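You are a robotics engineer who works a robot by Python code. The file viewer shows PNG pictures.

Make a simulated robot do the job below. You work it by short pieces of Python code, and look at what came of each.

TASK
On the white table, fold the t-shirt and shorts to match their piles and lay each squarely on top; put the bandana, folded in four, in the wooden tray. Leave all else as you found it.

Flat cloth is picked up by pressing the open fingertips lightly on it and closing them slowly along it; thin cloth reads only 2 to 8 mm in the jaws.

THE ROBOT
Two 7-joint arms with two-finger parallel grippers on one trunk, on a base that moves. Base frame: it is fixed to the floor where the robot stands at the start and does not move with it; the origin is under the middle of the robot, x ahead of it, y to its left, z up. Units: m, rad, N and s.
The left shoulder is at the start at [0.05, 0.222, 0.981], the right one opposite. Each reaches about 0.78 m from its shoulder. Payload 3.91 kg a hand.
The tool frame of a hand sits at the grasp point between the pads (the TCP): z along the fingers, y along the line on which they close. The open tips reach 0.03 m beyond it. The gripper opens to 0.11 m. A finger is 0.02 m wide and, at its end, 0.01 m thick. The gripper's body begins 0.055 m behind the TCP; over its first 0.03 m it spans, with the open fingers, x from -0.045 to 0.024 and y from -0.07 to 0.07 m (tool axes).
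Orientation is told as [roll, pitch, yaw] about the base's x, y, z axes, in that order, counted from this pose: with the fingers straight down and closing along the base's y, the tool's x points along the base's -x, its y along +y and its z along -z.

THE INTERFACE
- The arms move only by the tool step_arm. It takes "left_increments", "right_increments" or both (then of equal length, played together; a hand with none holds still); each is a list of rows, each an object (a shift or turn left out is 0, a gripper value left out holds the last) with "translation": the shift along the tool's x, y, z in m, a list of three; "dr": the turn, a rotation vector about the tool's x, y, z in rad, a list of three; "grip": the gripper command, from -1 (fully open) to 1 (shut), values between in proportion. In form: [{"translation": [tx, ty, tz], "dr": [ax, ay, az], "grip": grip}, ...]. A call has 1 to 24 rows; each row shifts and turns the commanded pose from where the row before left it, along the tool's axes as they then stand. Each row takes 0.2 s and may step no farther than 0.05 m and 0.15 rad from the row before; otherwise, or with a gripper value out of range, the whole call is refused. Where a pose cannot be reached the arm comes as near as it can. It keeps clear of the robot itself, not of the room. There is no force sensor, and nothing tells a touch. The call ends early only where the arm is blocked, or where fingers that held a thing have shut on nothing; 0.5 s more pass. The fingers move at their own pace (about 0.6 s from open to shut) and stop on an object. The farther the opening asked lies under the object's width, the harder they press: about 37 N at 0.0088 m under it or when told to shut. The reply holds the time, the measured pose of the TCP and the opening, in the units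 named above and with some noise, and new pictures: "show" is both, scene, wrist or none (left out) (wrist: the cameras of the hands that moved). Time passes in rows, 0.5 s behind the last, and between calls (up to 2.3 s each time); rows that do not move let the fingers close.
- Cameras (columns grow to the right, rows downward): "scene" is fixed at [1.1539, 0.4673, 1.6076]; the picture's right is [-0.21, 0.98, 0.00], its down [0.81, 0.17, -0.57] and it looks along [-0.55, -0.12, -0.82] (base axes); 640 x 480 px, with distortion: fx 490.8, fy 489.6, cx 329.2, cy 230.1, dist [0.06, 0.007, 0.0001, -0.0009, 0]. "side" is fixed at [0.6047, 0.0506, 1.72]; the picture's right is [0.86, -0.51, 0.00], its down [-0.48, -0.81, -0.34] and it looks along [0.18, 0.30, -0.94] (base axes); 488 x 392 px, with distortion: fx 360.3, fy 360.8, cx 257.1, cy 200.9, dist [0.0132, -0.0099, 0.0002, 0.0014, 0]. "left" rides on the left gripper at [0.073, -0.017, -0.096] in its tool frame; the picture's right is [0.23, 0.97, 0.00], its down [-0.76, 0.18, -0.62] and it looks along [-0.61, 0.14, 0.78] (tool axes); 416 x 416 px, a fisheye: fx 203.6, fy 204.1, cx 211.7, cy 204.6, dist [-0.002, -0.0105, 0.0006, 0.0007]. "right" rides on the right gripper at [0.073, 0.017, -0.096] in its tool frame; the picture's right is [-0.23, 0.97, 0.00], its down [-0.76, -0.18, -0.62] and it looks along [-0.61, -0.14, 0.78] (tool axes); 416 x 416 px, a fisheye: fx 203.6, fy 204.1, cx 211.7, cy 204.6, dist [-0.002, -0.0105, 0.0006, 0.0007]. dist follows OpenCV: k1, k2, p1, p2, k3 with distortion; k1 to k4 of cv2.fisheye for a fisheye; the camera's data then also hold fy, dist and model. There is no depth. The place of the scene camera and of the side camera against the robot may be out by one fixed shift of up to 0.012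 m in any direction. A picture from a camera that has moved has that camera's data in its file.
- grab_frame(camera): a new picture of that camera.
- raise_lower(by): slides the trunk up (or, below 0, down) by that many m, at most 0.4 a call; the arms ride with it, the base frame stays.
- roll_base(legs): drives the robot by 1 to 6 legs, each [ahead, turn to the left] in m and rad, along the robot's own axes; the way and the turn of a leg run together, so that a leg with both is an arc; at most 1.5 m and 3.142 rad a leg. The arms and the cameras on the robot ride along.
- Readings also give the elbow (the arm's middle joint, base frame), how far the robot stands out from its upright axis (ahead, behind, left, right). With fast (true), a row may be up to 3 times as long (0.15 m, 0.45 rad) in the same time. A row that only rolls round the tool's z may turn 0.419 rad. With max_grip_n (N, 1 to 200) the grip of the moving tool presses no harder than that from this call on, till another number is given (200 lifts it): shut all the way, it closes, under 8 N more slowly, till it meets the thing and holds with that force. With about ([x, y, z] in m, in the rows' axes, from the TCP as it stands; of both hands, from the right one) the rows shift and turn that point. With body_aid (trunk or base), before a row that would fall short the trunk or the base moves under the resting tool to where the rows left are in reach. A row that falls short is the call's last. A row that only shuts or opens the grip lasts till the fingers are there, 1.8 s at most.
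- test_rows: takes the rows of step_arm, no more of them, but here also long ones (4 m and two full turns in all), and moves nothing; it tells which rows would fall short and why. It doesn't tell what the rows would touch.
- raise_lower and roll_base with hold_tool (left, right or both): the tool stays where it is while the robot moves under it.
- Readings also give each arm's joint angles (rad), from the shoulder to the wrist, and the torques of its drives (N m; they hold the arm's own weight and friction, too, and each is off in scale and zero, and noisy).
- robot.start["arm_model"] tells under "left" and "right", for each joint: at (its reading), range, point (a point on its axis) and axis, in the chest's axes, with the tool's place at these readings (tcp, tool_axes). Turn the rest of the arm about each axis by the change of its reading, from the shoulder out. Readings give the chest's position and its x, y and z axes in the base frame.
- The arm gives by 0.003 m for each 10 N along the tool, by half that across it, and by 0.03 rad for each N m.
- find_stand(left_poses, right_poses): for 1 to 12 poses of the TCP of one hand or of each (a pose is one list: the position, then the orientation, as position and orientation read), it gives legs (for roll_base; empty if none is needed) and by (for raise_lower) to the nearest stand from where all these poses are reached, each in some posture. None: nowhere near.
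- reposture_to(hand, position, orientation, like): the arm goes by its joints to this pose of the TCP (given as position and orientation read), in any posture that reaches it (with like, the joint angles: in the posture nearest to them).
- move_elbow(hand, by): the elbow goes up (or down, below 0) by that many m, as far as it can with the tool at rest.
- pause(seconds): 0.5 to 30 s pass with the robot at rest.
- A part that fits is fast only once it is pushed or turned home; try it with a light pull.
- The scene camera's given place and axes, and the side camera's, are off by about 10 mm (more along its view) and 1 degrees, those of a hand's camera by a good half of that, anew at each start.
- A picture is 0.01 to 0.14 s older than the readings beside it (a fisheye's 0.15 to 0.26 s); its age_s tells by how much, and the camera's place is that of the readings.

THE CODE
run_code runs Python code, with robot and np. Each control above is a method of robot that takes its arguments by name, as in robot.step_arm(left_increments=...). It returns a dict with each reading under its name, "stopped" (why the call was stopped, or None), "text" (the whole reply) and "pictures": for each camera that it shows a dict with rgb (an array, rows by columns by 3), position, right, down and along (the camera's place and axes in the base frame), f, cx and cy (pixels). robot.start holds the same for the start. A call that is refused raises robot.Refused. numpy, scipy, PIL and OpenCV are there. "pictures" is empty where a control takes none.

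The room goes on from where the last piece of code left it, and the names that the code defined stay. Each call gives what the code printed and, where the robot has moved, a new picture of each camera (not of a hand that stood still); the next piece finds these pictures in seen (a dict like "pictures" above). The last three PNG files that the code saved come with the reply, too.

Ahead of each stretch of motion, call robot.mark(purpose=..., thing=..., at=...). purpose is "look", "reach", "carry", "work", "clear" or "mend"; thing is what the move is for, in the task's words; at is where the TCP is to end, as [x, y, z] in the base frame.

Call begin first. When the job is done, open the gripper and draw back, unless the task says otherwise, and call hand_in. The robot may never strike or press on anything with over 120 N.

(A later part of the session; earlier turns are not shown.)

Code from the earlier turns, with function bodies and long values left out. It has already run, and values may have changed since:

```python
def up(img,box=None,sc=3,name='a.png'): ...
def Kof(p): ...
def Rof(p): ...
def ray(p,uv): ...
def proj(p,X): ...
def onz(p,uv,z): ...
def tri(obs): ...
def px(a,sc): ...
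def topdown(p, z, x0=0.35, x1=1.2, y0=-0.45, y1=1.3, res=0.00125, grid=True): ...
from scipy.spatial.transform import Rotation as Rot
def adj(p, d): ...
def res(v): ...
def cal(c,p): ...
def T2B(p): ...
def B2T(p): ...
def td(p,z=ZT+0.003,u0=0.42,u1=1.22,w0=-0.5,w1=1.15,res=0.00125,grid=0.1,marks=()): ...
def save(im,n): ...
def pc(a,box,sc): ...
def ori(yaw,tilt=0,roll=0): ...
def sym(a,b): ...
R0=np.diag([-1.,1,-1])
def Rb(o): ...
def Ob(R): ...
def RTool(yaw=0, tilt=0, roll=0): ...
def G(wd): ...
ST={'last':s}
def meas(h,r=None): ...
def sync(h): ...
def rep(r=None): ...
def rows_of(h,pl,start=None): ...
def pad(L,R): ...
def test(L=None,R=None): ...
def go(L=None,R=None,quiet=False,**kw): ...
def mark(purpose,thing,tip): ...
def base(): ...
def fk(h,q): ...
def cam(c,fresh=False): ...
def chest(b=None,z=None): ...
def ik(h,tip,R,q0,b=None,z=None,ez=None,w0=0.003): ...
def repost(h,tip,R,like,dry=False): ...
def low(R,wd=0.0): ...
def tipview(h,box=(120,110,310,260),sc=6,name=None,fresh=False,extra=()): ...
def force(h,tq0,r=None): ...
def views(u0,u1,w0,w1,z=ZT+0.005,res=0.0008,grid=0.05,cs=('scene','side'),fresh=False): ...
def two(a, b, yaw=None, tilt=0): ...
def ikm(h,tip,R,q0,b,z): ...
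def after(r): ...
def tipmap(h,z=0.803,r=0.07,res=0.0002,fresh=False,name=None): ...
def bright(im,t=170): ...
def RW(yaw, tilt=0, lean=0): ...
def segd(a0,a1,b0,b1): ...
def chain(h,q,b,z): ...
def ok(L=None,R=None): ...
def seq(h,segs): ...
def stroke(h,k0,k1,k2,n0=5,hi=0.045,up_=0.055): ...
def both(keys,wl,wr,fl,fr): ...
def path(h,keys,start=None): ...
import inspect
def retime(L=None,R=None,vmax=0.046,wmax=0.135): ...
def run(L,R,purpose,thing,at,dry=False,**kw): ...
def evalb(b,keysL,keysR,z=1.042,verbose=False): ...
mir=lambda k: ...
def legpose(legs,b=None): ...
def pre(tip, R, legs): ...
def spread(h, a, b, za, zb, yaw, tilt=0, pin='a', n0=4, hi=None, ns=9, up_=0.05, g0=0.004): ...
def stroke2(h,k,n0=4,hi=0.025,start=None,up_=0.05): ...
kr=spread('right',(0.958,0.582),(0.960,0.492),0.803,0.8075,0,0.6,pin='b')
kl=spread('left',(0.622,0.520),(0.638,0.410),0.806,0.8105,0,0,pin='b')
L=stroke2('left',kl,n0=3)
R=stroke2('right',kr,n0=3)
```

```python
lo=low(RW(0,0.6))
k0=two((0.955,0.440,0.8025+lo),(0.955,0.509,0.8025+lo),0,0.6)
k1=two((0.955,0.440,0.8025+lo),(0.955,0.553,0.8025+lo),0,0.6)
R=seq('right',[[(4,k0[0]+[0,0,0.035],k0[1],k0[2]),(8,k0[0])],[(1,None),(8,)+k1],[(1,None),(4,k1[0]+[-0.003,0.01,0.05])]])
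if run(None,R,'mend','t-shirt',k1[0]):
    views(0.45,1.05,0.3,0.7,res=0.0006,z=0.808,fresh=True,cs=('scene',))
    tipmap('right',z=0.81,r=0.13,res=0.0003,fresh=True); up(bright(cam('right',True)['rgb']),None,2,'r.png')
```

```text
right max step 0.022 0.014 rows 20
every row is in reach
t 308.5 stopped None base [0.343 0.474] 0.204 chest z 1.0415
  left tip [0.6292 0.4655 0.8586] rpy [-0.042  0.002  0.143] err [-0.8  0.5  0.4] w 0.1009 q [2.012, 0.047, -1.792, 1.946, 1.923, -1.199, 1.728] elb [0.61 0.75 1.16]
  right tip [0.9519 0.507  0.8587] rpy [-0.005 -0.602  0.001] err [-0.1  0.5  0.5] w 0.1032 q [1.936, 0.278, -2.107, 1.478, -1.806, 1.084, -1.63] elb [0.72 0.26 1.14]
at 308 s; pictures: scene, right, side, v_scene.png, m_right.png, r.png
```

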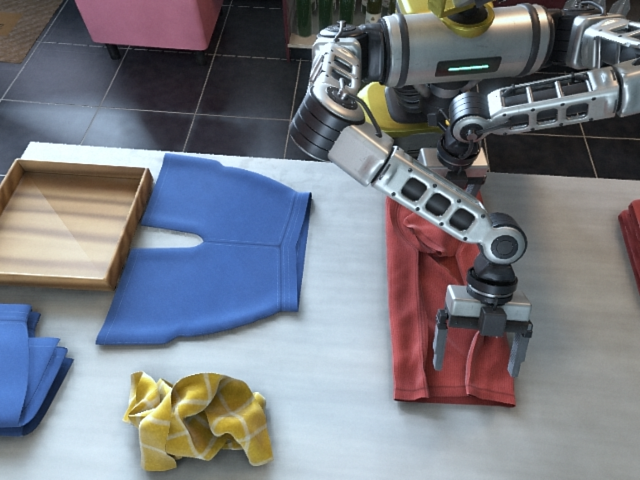

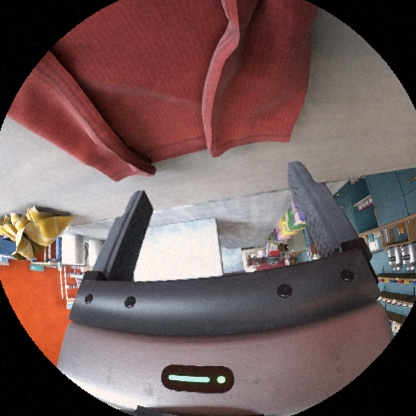

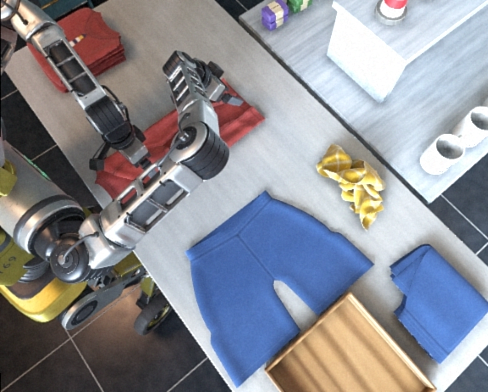

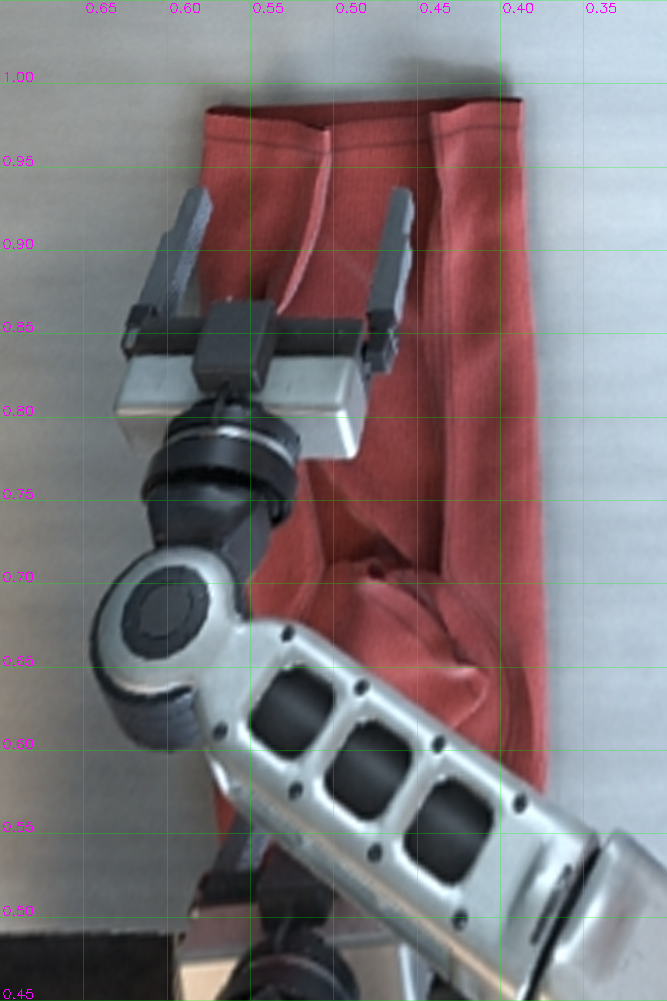

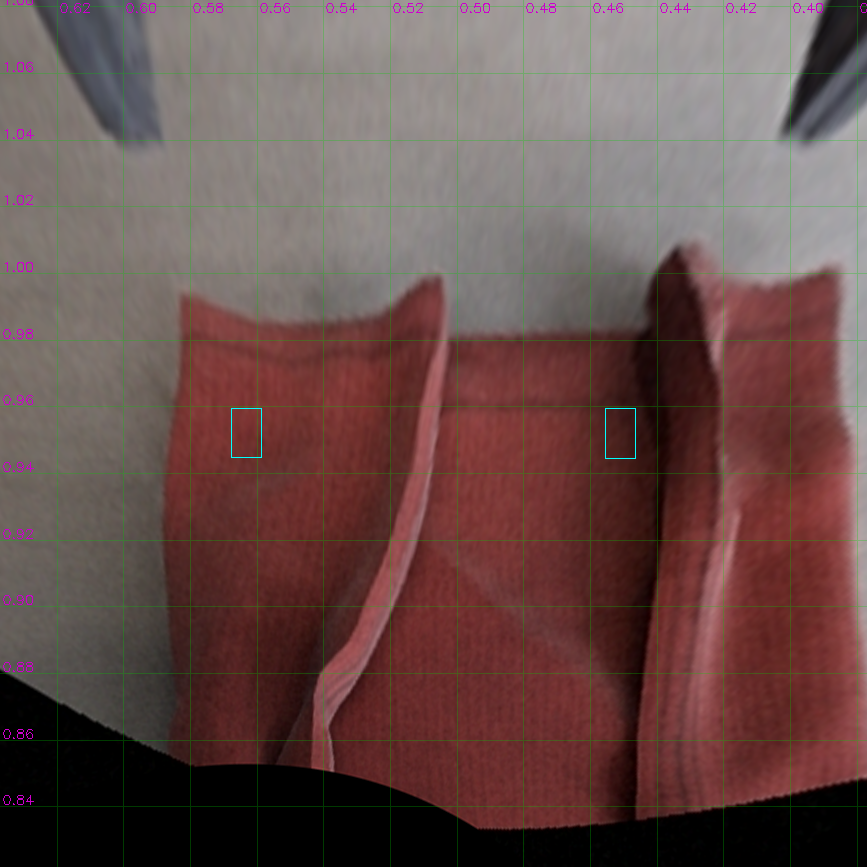

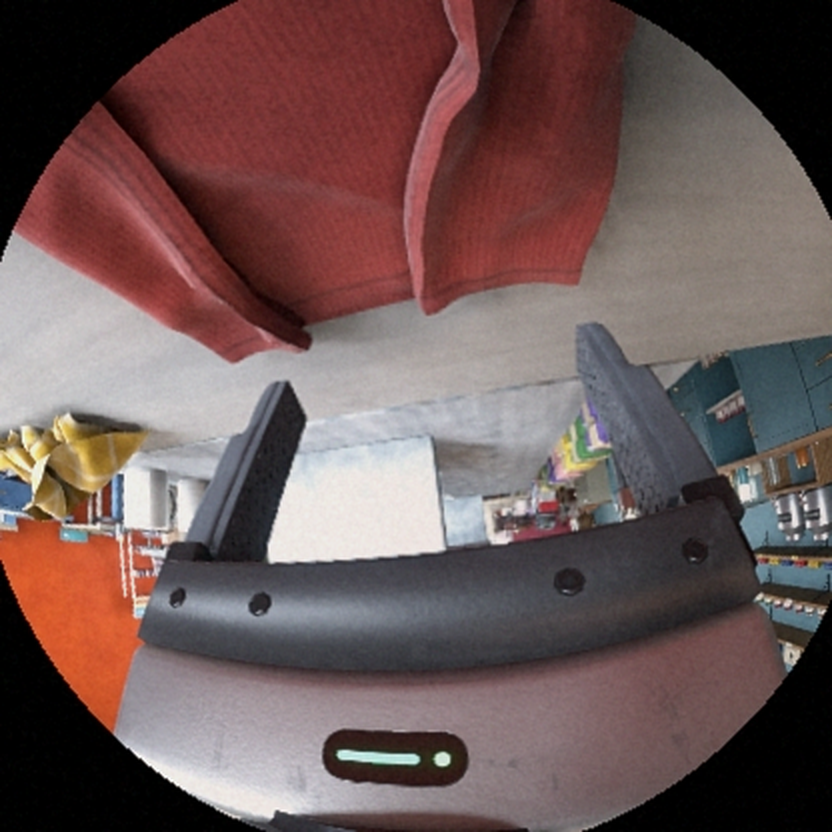

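```python
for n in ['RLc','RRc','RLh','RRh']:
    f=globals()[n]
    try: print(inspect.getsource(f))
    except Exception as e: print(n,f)
def sweep(h,keys,q0,verbose=True,ez=0.03):
    q=np.array(q0);out=[]
    for tip,R,b,z in keys:
        q,e,el=ik(h,np.array(tip),R,q,b=b,z=z,ez=ez,w0=0.004)
        out.append(q)
        if verbose: print(h,np.round(tip,2),b,'e',round(e,3),q.round(2),'el',el.round(2))
    return out
def RC(s,tilt,lean=0.3,yaw=None):
    # s=+1 left hand, -1 right; fingers lean inward about the closing line, then tilt ahead
    yaw=(-np.pi/2 if yaw is None else yaw)
    return Rot.from_euler('y',-tilt).as_matrix()@Rot.from_euler('x',-s*lean).as_matrix()@Rot.from_euler('z',yaw).as_matrix()@R0
wc=0.478;B1=(0.34,0.475,0);B2=(0.03,0.475,0);B3=(0.34,0.79,0.1)
def keys(s,yaw):
    w=wc+s*0.07;w2=0.937+s*0.07;z=1.042
    return [((0.895,w,0.805),RC(s,0,yaw=yaw),B1,z),((0.78,w,0.92),RC(s,0.15,yaw=yaw),B1,z),((0.66,w,0.99),RC(s,0.45,yaw=yaw),B1,z),((0.66,w,0.99),RC(s,0.45,yaw=yaw),(0.18,0.475,0),z),((0.66,w,0.99),RC(s,0.45,yaw=yaw),B2,z),((0.55,w,0.92),RC(s,1.0,yaw=yaw),B2,z),((0.46,w,0.82),RC(s,1.5,yaw=yaw),B2,z),((0.42,w,0.80),RC(s,1.57,yaw=yaw),B2,z),((0.5,w,0.98),RC(s,0.9,yaw=yaw),B2,z),((0.42,w,1.11),RC(s,0.5,yaw=yaw),B2,z),((0.68,w2,1.11),RC(s,0.3,yaw=yaw),B3,z),((0.70,w2,1.0),RC(s,-0.1,yaw=yaw),B3,z),((0.79,w2,0.87),RC(s,-0.55,yaw=yaw),B3,z)]
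qL=sweep('left',keys(1,-np.pi/2),[1.8,0.4,-2.0,1.2,1.4,-1.2,2.5])
qR=sweep('right',keys(-1,-np.pi/2),[1.8,0.4,-2.0,1.2,-1.7,1.2,-0.5])
qR2=sweep('right',keys(-1,np.pi/2),[1.8,0.4,-2.0,1.2,-1.7,1.2,2.6])
```

```text
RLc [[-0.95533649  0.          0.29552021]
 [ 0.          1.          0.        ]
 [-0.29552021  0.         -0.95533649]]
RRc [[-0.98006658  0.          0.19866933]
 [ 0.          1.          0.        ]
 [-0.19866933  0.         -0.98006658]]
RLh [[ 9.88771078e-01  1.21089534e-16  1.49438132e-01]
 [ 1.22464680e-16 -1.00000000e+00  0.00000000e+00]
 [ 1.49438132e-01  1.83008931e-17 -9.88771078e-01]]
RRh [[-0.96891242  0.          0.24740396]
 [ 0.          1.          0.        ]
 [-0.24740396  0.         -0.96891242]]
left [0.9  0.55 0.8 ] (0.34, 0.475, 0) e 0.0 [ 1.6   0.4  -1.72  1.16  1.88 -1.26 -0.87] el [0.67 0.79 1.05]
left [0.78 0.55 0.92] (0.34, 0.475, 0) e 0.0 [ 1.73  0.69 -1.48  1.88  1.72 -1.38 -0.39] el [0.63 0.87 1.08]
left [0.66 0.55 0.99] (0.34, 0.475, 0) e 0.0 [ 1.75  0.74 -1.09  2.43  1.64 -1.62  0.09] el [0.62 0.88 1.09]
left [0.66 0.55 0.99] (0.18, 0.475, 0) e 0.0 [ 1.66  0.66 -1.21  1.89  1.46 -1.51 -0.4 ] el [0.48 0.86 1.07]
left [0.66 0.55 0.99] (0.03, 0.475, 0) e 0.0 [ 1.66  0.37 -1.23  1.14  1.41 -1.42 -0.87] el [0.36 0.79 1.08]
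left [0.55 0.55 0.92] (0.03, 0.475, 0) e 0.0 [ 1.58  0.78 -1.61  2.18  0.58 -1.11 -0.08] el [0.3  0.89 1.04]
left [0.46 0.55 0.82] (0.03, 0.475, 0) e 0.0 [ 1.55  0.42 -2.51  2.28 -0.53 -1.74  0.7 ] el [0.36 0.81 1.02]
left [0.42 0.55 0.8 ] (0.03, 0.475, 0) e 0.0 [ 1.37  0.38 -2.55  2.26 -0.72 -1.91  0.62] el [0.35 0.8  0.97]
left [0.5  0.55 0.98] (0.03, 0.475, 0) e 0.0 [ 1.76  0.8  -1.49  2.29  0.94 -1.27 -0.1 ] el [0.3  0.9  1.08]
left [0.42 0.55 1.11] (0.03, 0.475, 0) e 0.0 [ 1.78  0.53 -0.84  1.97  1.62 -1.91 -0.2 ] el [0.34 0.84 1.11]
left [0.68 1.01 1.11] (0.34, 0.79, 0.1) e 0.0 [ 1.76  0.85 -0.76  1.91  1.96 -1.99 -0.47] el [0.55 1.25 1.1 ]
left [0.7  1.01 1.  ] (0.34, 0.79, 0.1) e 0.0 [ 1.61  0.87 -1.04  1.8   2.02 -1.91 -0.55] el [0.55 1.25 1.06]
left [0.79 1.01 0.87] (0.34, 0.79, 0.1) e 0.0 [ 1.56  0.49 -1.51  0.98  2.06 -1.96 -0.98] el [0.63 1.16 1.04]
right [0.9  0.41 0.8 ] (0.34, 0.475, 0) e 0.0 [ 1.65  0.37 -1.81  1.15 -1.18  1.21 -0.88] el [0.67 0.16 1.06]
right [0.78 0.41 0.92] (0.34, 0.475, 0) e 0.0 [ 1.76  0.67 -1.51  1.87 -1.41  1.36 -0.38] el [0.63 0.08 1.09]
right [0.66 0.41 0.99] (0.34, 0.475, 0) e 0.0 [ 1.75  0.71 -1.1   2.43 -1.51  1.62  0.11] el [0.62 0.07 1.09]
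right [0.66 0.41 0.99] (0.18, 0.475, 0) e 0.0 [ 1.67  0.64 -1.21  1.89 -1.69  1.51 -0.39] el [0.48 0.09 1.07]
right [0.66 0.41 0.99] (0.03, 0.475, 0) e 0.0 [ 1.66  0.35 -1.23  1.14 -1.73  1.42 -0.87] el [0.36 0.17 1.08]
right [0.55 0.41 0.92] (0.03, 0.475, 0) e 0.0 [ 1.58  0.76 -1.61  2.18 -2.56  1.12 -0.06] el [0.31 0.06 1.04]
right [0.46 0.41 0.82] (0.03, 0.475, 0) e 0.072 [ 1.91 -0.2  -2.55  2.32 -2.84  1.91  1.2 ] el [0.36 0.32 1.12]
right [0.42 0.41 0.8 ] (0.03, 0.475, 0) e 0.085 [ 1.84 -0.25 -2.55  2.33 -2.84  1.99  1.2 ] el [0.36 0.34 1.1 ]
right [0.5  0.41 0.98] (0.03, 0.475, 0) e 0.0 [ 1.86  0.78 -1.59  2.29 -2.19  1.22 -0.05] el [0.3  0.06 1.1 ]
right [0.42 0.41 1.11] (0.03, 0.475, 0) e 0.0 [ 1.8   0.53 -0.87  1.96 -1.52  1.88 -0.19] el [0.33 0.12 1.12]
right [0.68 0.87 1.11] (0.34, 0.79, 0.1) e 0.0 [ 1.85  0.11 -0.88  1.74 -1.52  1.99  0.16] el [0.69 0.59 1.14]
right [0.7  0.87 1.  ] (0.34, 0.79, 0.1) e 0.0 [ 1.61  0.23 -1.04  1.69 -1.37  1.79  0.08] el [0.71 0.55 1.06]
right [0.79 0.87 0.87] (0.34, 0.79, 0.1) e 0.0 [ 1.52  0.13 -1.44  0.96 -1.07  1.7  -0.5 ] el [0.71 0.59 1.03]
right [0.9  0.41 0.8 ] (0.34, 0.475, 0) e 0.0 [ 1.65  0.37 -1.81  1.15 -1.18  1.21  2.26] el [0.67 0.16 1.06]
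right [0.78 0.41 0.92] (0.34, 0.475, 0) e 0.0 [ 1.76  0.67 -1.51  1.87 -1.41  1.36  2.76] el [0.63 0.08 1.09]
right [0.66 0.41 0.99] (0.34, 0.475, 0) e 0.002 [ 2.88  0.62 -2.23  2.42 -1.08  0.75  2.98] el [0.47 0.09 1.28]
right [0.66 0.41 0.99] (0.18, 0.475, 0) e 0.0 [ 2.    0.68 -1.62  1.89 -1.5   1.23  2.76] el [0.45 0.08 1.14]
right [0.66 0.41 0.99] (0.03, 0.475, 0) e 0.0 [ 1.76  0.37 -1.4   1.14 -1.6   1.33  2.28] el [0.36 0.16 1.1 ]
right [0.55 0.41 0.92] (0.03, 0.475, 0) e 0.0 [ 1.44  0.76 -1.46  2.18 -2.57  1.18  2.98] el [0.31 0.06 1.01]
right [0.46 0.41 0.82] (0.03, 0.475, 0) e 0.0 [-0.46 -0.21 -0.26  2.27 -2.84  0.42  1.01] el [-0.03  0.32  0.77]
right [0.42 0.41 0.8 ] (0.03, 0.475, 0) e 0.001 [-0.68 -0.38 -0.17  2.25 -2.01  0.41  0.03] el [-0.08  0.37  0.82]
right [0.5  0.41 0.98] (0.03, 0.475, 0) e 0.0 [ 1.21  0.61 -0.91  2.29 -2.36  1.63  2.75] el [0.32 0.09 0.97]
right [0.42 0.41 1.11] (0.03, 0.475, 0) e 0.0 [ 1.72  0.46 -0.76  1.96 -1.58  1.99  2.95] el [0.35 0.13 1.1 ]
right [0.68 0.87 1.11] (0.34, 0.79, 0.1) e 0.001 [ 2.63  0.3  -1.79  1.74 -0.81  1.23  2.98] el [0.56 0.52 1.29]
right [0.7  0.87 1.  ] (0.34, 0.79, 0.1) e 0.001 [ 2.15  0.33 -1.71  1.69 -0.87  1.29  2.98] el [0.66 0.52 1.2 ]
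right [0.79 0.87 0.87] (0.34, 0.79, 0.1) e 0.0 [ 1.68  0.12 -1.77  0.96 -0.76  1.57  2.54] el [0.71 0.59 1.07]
at 308 s; pictures: none, as the robot has not moved
```

```python
save(bright(td(cam('left',True),z=0.805,u0=0.46,u1=0.74,w0=0.34,w1=0.62,res=0.0003,grid=0.02)),'l.png')
views(0.46,1.02,0.3,0.66,z=0.806,res=0.0006,fresh=True,cs=('side',))
```

```text
at 308 s; pictures: l.png, v_side.png
```

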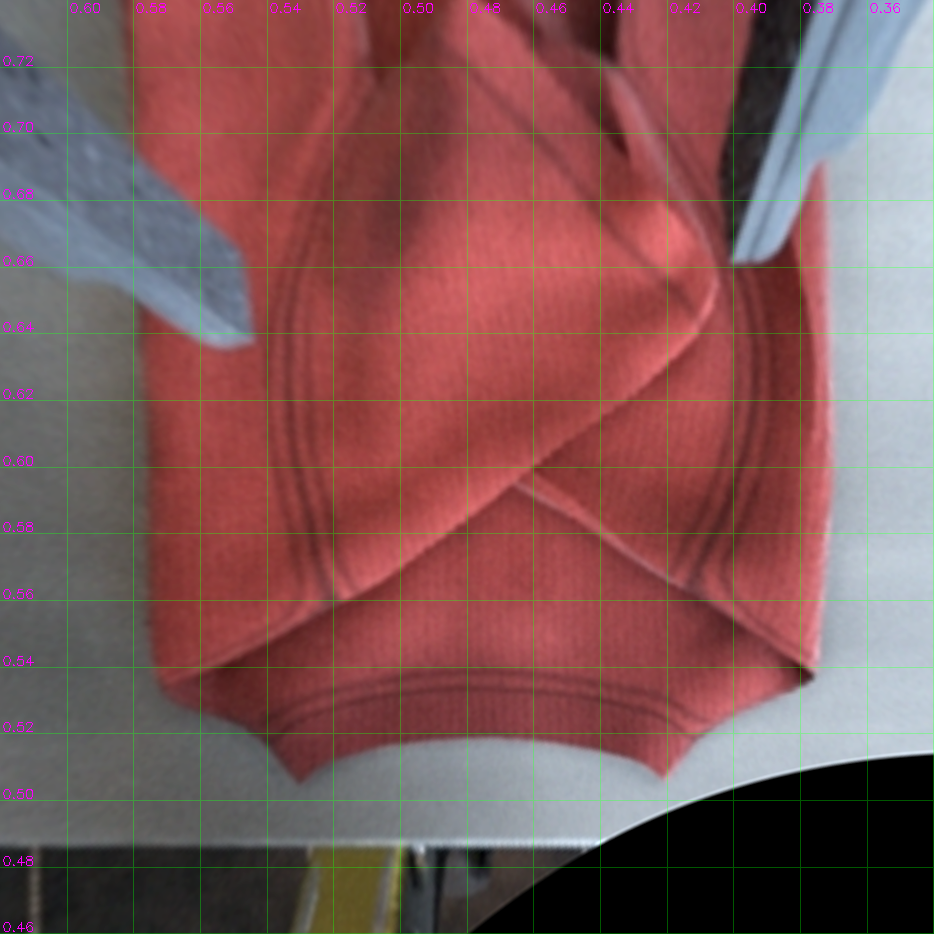

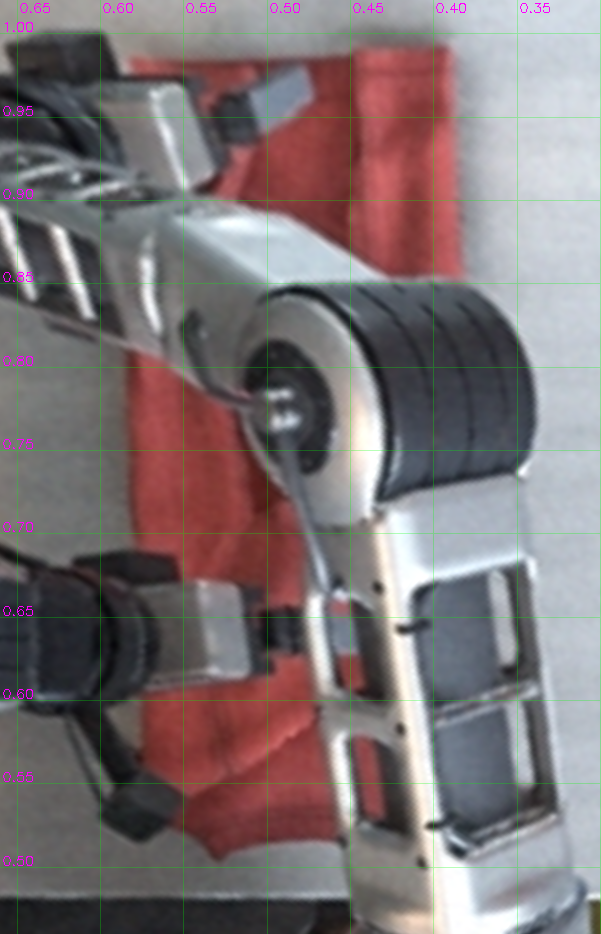

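```python
Rl=RW(0,-0.25); lo=low(Rl)
L=seq('left',[[(4,(0.617,0.4755,0.832),Rl,0.10),(7,(0.615,0.4755,0.8025+lo))],[(1,None),(10,(0.535,0.4775,0.8025+lo))],[(1,None),(4,(0.555,0.485,0.86),RW(0,-0.2))]])
if run(L,None,'work','t-shirt',(0.535,0.4775,0.805)):
    views(0.38,1.0,0.3,0.66,res=0.0006,z=0.806,fresh=True)
    save(bright(td(cam('left',True),z=0.803,u0=0.38,u1=0.66,w0=0.34,w1=0.62,res=0.0003,grid=0.02)),'l.png')
```

```text
left max step 0.025 0.073 rows 21
every row is in reach
t 313.0 stopped None base [0.343 0.474] 0.204 chest z 1.0425
  left tip [0.5543 0.4862 0.8609] rpy [0.002 0.201 0.001] err [-0.7  1.2  0.9] w 0.1 q [1.967, 0.091, -1.738, 2.075, 2.077, -1.257, 1.639] elb [0.61 0.76 1.16]
  right tip [0.9522 0.5068 0.8585] rpy [-0.005 -0.604  0.001] err [0.2 0.3 0.4] w 0.1032 q [1.934, 0.278, -2.108, 1.478, -1.81, 1.082, -1.628] elb [0.72 0.26 1.14]
at 313 s; pictures: scene, left, side, v_scene.png, v_side.png, l.png
```

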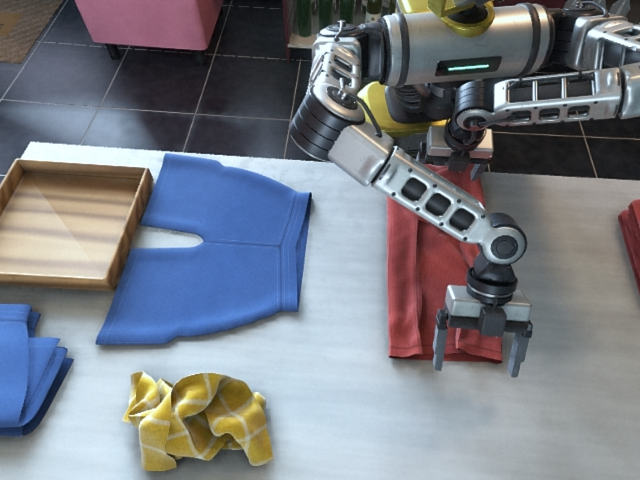

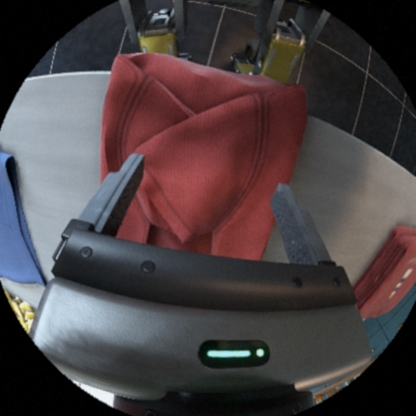

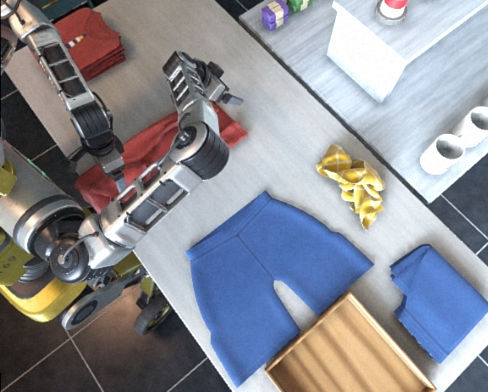

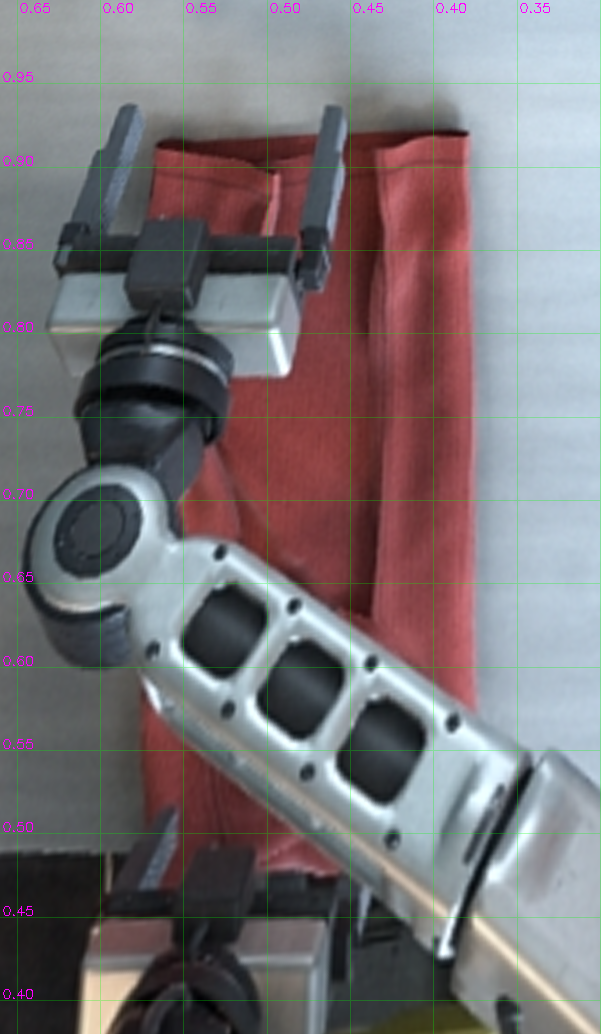

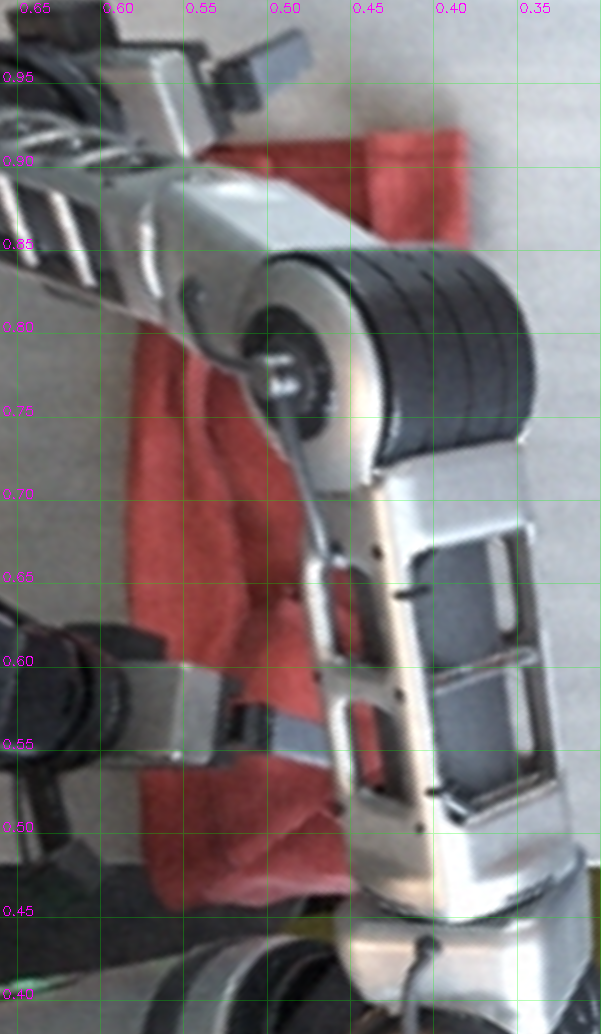

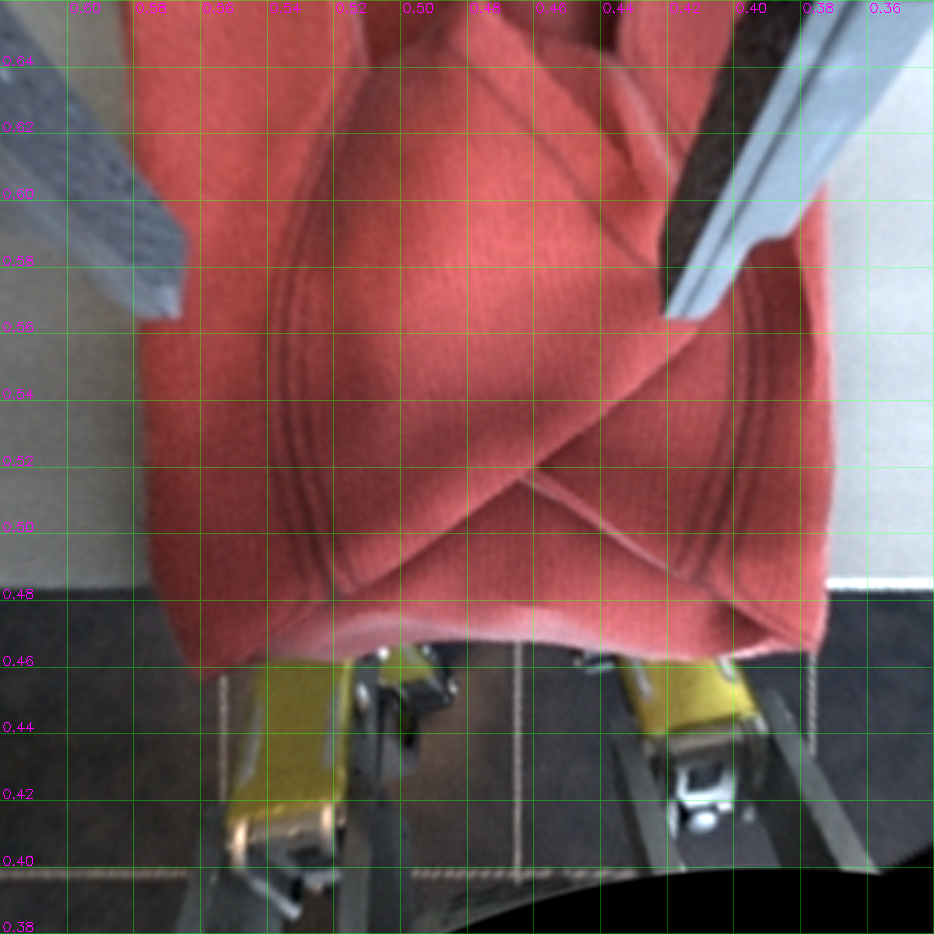

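```python
mark('reach','t-shirt',(0.905,0.40,0.81))
after(robot.roll_base(legs=[[0.0,-0.204]]))
trj=repost('right',(0.90,0.40,0.87),RC(-1,0,0.3,np.pi/2),[1.7,0.4,-1.8,1.2,1.9,-1.26,-0.87],dry=True)
views(0.38,1.0,0.3,0.66,res=0.0006,z=0.806,fresh=True,cs=('scene',))
```

```text
t 314.3 stopped None base [0.341 0.475] 0.002 chest z 1.0425
  left tip [0.5527 0.4429 0.8605] rpy [ 0.002  0.203 -0.2  ] err [0. 0. 0.] w 0.1 q [1.967, 0.086, -1.738, 2.07, 2.077, -1.257, 1.639] elb [0.67 0.7  1.15]
  right tip [0.9465 0.3857 0.8586] rpy [-0.004 -0.604 -0.198] err [0. 0. 0.] w 0.1032 q [1.934, 0.278, -2.107, 1.482, -1.81, 1.082, -1.627] elb [0.67 0.19 1.14]
ik [ 1.74  0.39 -1.74  1.13  1.99 -1.34 -0.88] 0.0 path [[0.94, 0.39, 0.86], [0.9, 0.51, 0.87], [0.93, 0.58, 0.96], [1.02, 0.54, 1.03], [1.07, 0.44, 1.0], [1.03, 0.38, 0.91], [0.9, 0.4, 0.87]]
at 314 s; pictures: scene, right, left, side, v_scene.png
```

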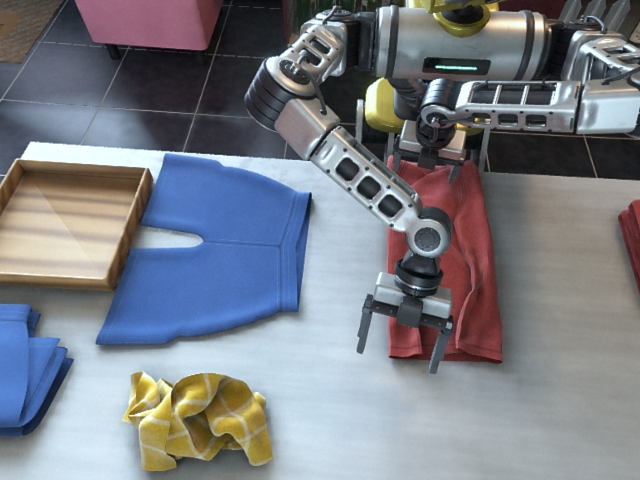

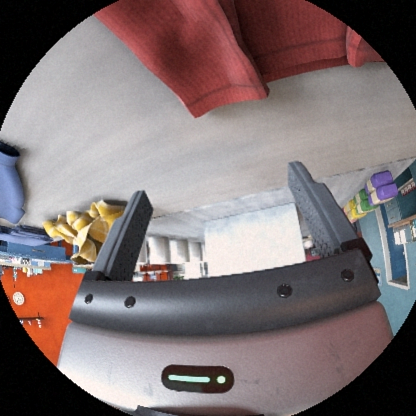

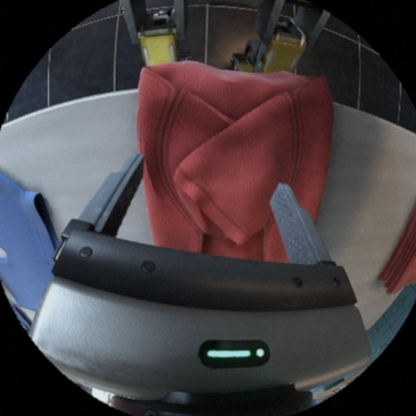

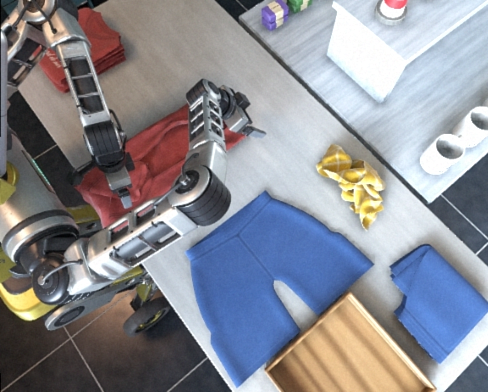

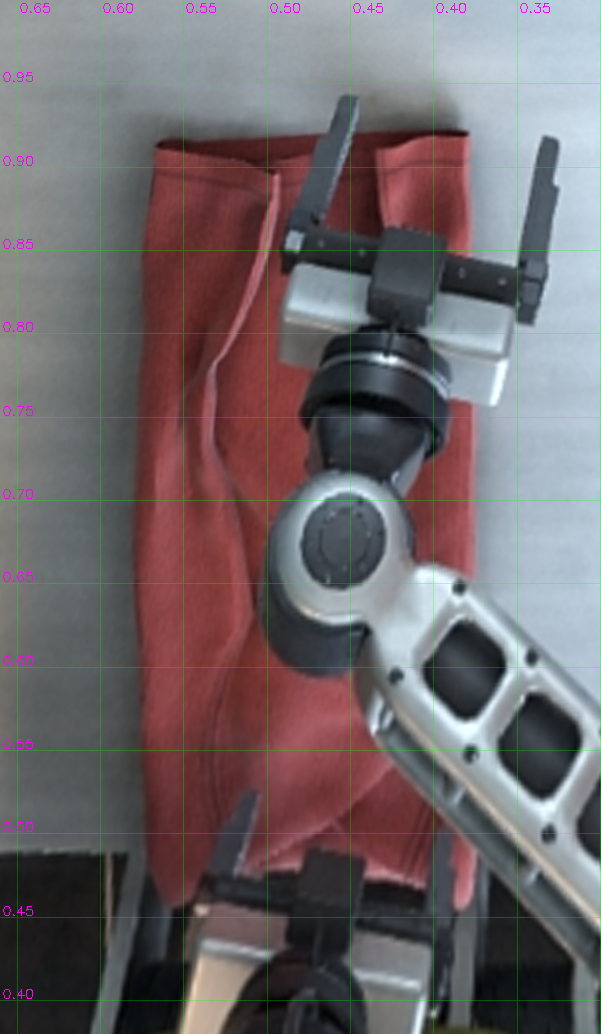

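```python
mark('reach','t-shirt',(0.90,0.40,0.87))
try:
    repost('right',(0.90,0.40,0.87),RC(-1,0,0.3,np.pi/2),[1.7,0.4,-1.8,1.2,1.9,-1.26,-0.87])
    print(ST['last']['text'][:400])
except robot.Refused as e: print('refused',e)
```

```text
ik [ 1.74  0.39 -1.74  1.13  1.99 -1.34 -0.88] 0.0 path [[0.94, 0.39, 0.86], [0.9, 0.51, 0.87], [0.93, 0.58, 0.96], [1.02, 0.54, 1.03], [1.07, 0.44, 1.0], [1.03, 0.38, 0.91], [0.9, 0.4, 0.87]]
t 319.7 stopped None base [0.341 0.475] 0.002 chest z 1.0422
  left tip [0.5528 0.4428 0.8605] rpy [ 0.002  0.203 -0.2  ] err [ 0.1 -0.1  0. ] w 0.1 q [1.967, 0.086, -1.738, 2.07, 2.077, -1.257, 1.639] elb [0.67 0.7  1.15]
  right tip [0.8999 0.4003 0.8698] rpy [ 0.002 -0.297  1.57 ] err [-0.1  0.3 -0.2] w 0.1032 q [1.742, 0.389, -1.751, 1.136, 1.988, -1.34, -0.866] elb [0.67 0.16 1.09]
time_s: 319.7
left_position: [0.4871, 0.5194, 0.8899]
left_orientation: [0.002, 0.203, -0.051]
left_gripper_width: 0.1
left_joint angles: [1.967, 0.086, -1.738, 2.07, 2.077, -1.257, 1.639]
left_joint torques: [9.32, 1.69, 4.45, -1.37, 0.25, 0.01, -0.02]
left_elbow: [0.556, 0.793, 1.154]
right_position: [0.832, 0.5205, 0.8985]
right_orientation: [0.002, -0.297, 1.719]
right_gripper_width: 0.1032
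ri
at 320 s; pictures: scene, right, side
```

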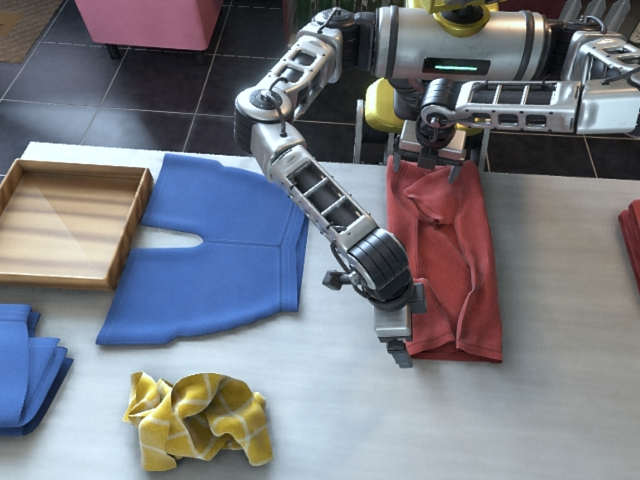

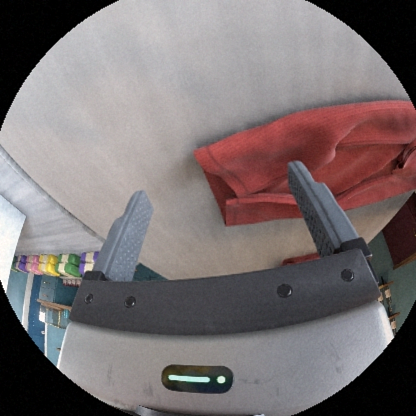

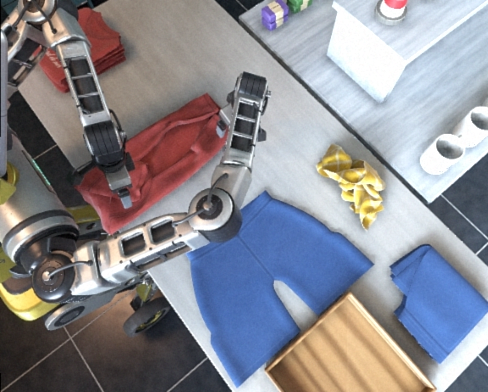

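```python
views(0.55,0.98,0.34,0.62,res=0.0004,z=0.808,grid=0.02,fresh=True)
up(bright(cam('right',True)['rgb']),(170,80,416,260),4.5,'r.png')
```

```text
at 320 s; pictures: v_scene.png, v_side.png, r.png
```

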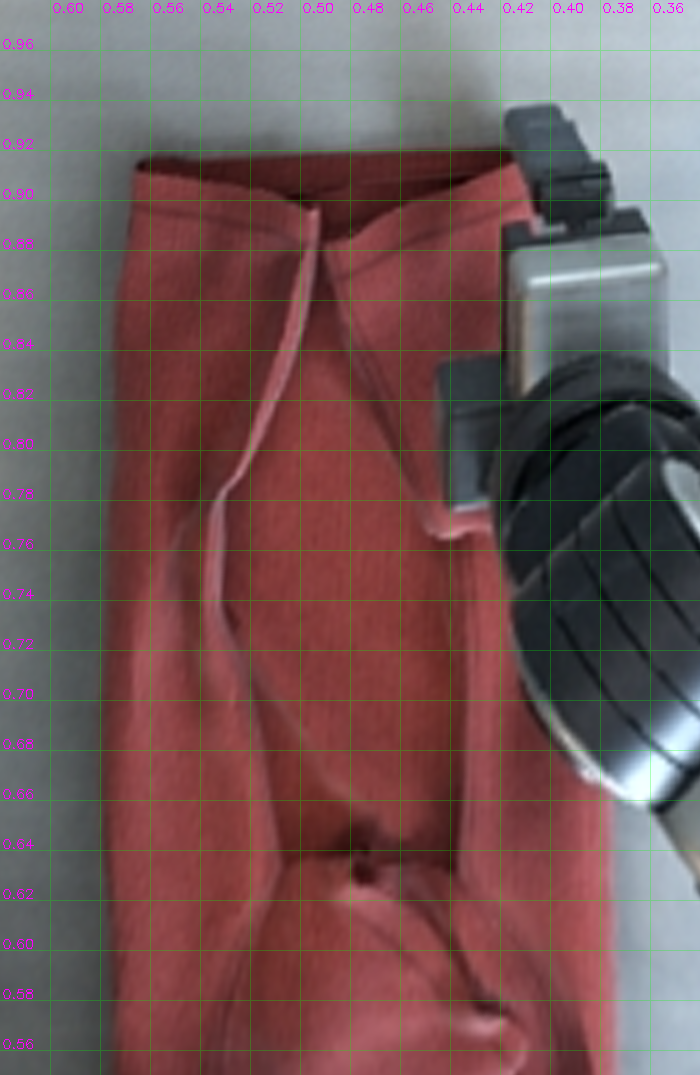

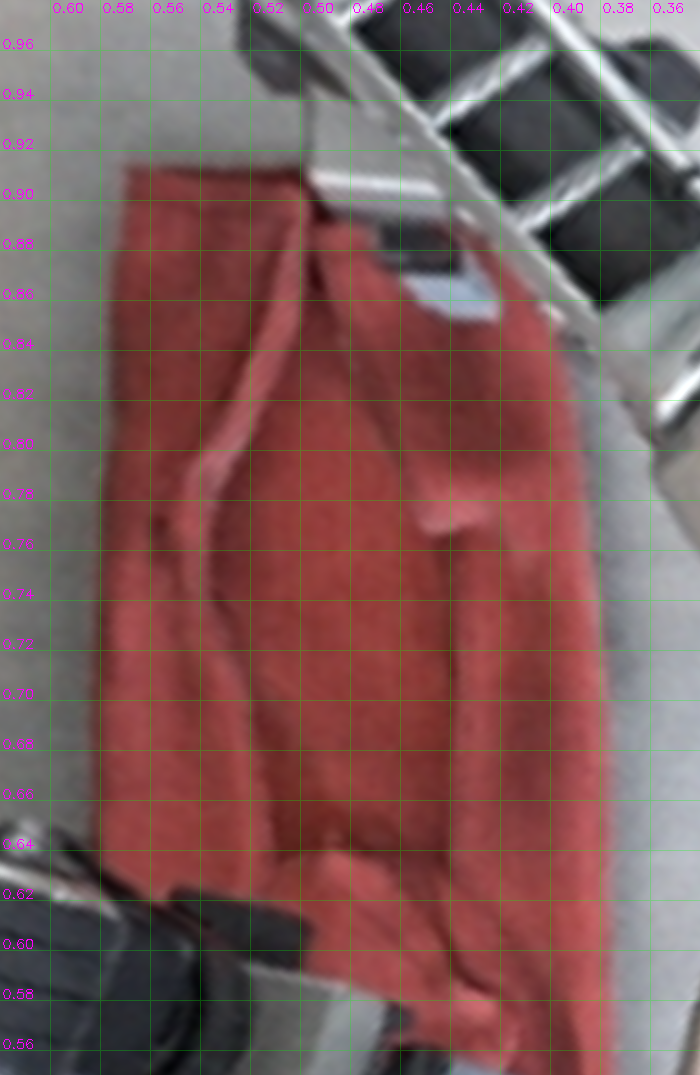

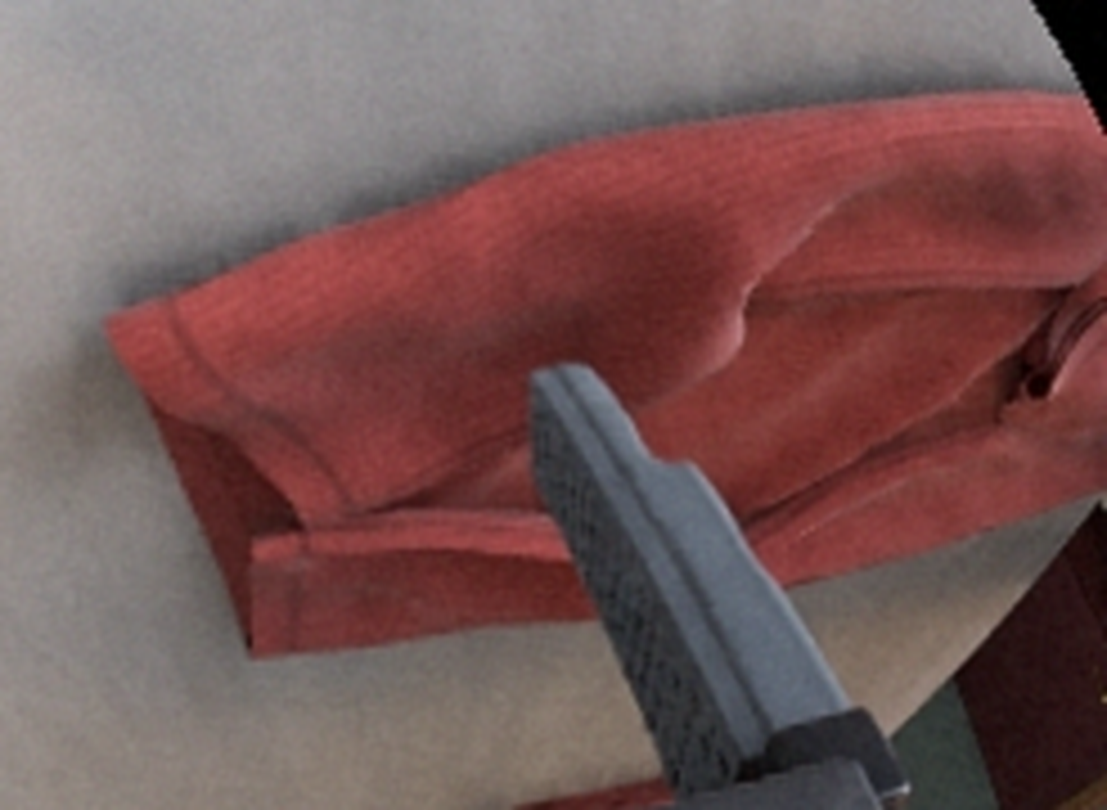

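```python
save(bright(td(cam('right',True),z=0.808,u0=0.66,u1=0.96,w0=0.34,w1=0.62,res=0.0003,grid=0.02)),'r.png')
ps=cam('scene',True);pr_=cam('right',True)
up(ps['rgb'],(380,240,520,380),7,'s.png')
```

```text
at 320 s; pictures: r.png, s.png
```

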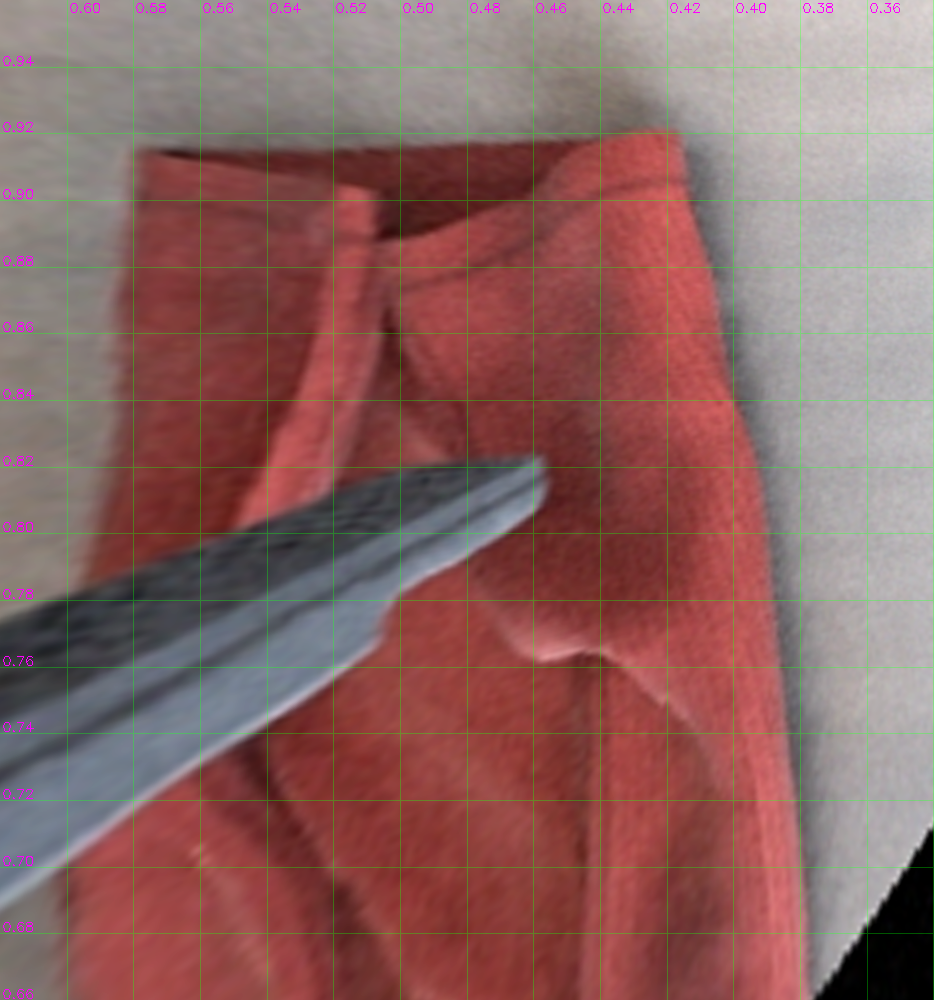

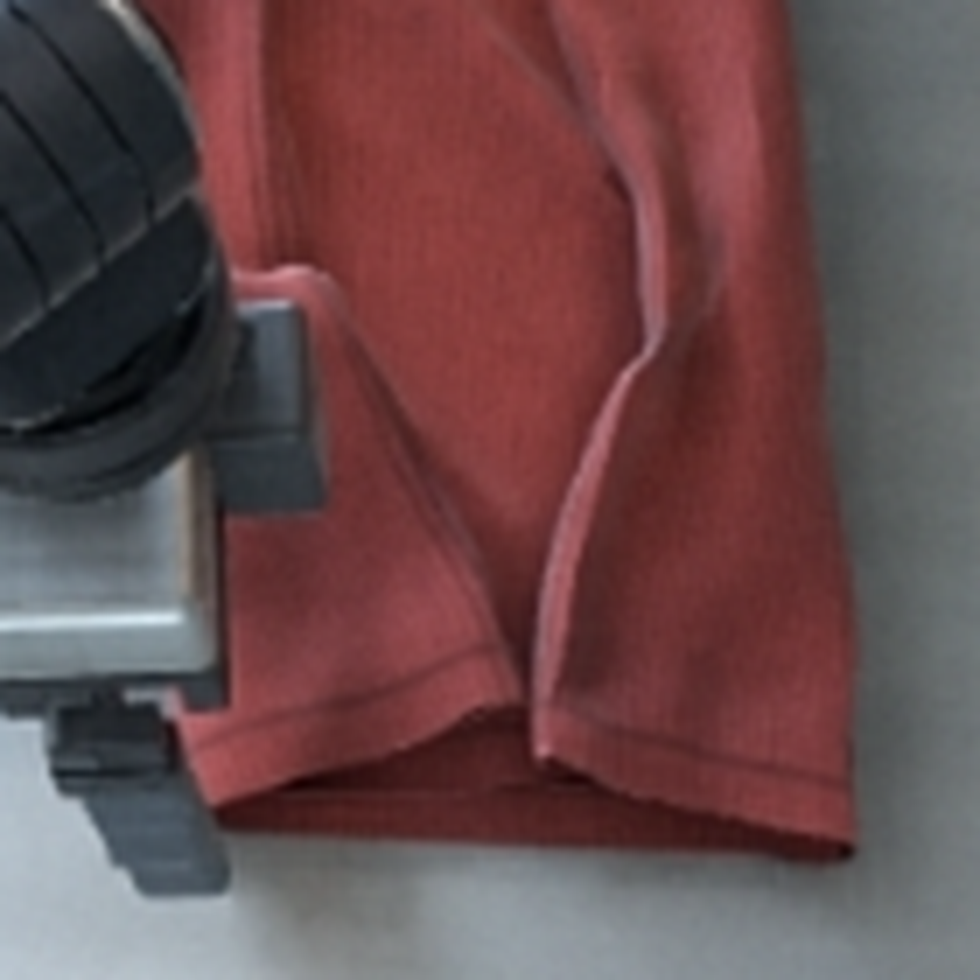

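```python
kl=spread('left',(0.775,0.560),(0.778,0.488),0.8022,0.8095,0,0.0,pin='b')
RLp=RC(1,0,0.3); RRp=RC(-1,0,0.3,np.pi/2); lo=low(RLp)
L=stroke2('left',kl,n0=8,hi=0.045,up_=0.04)
L+=path('left',[(11,(0.878,0.548,0.84),RLp,0.004),(14,(0.88,0.548,0.8018+lo))],L[-1])
n=len(L)
R=path('right',[(n-10,None),(n-3,(0.866,0.466,0.842),RRp,0.004),(n,(0.866,0.466,0.8035+lo))])
R+=path('right',[(1,None),(10,(0.888,0.405,0.8035+lo))],R[-1])
R+=path('right',[(4,(0.898,0.402,0.85))],R[-1])
if run(L,R,'mend','t-shirt',(0.888,0.405,0.806)):
    save(bright(td(cam('right',True),z=0.808,u0=0.66,u1=0.96,w0=0.34,w1=0.62,res=0.0003,grid=0.02)),'r.png')
    views(0.45,0.98,0.34,0.62,res=0.0005,z=0.808,grid=0.02,fresh=True,cs=('scene',))
```

```text
left max step 0.041 0.125 rows 55
right max step 0.014 0.0 rows 55
every row is in reach
t 332.0 stopped None base [0.341 0.475] 0.002 chest z 1.0425
  left tip [0.8798 0.5477 0.8065] rpy [ 0.002 -0.3   -1.571] err [-0.2 -0.3  1.8] w 0.0034 q [1.587, 0.447, -1.688, 1.267, 1.833, -1.257, -0.805] elb [0.67 0.81 1.04]
  right tip [0.8979 0.4019 0.8495] rpy [-0.002 -0.298  1.572] err [-0.1 -0.1 -0.5] w 0.0038 q [1.702, 0.396, -1.751, 1.161, 1.958, -1.3, -0.857] elb [0.67 0.15 1.08]
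at 332 s; pictures: scene, right, left, side, r.png, v_scene.png
```

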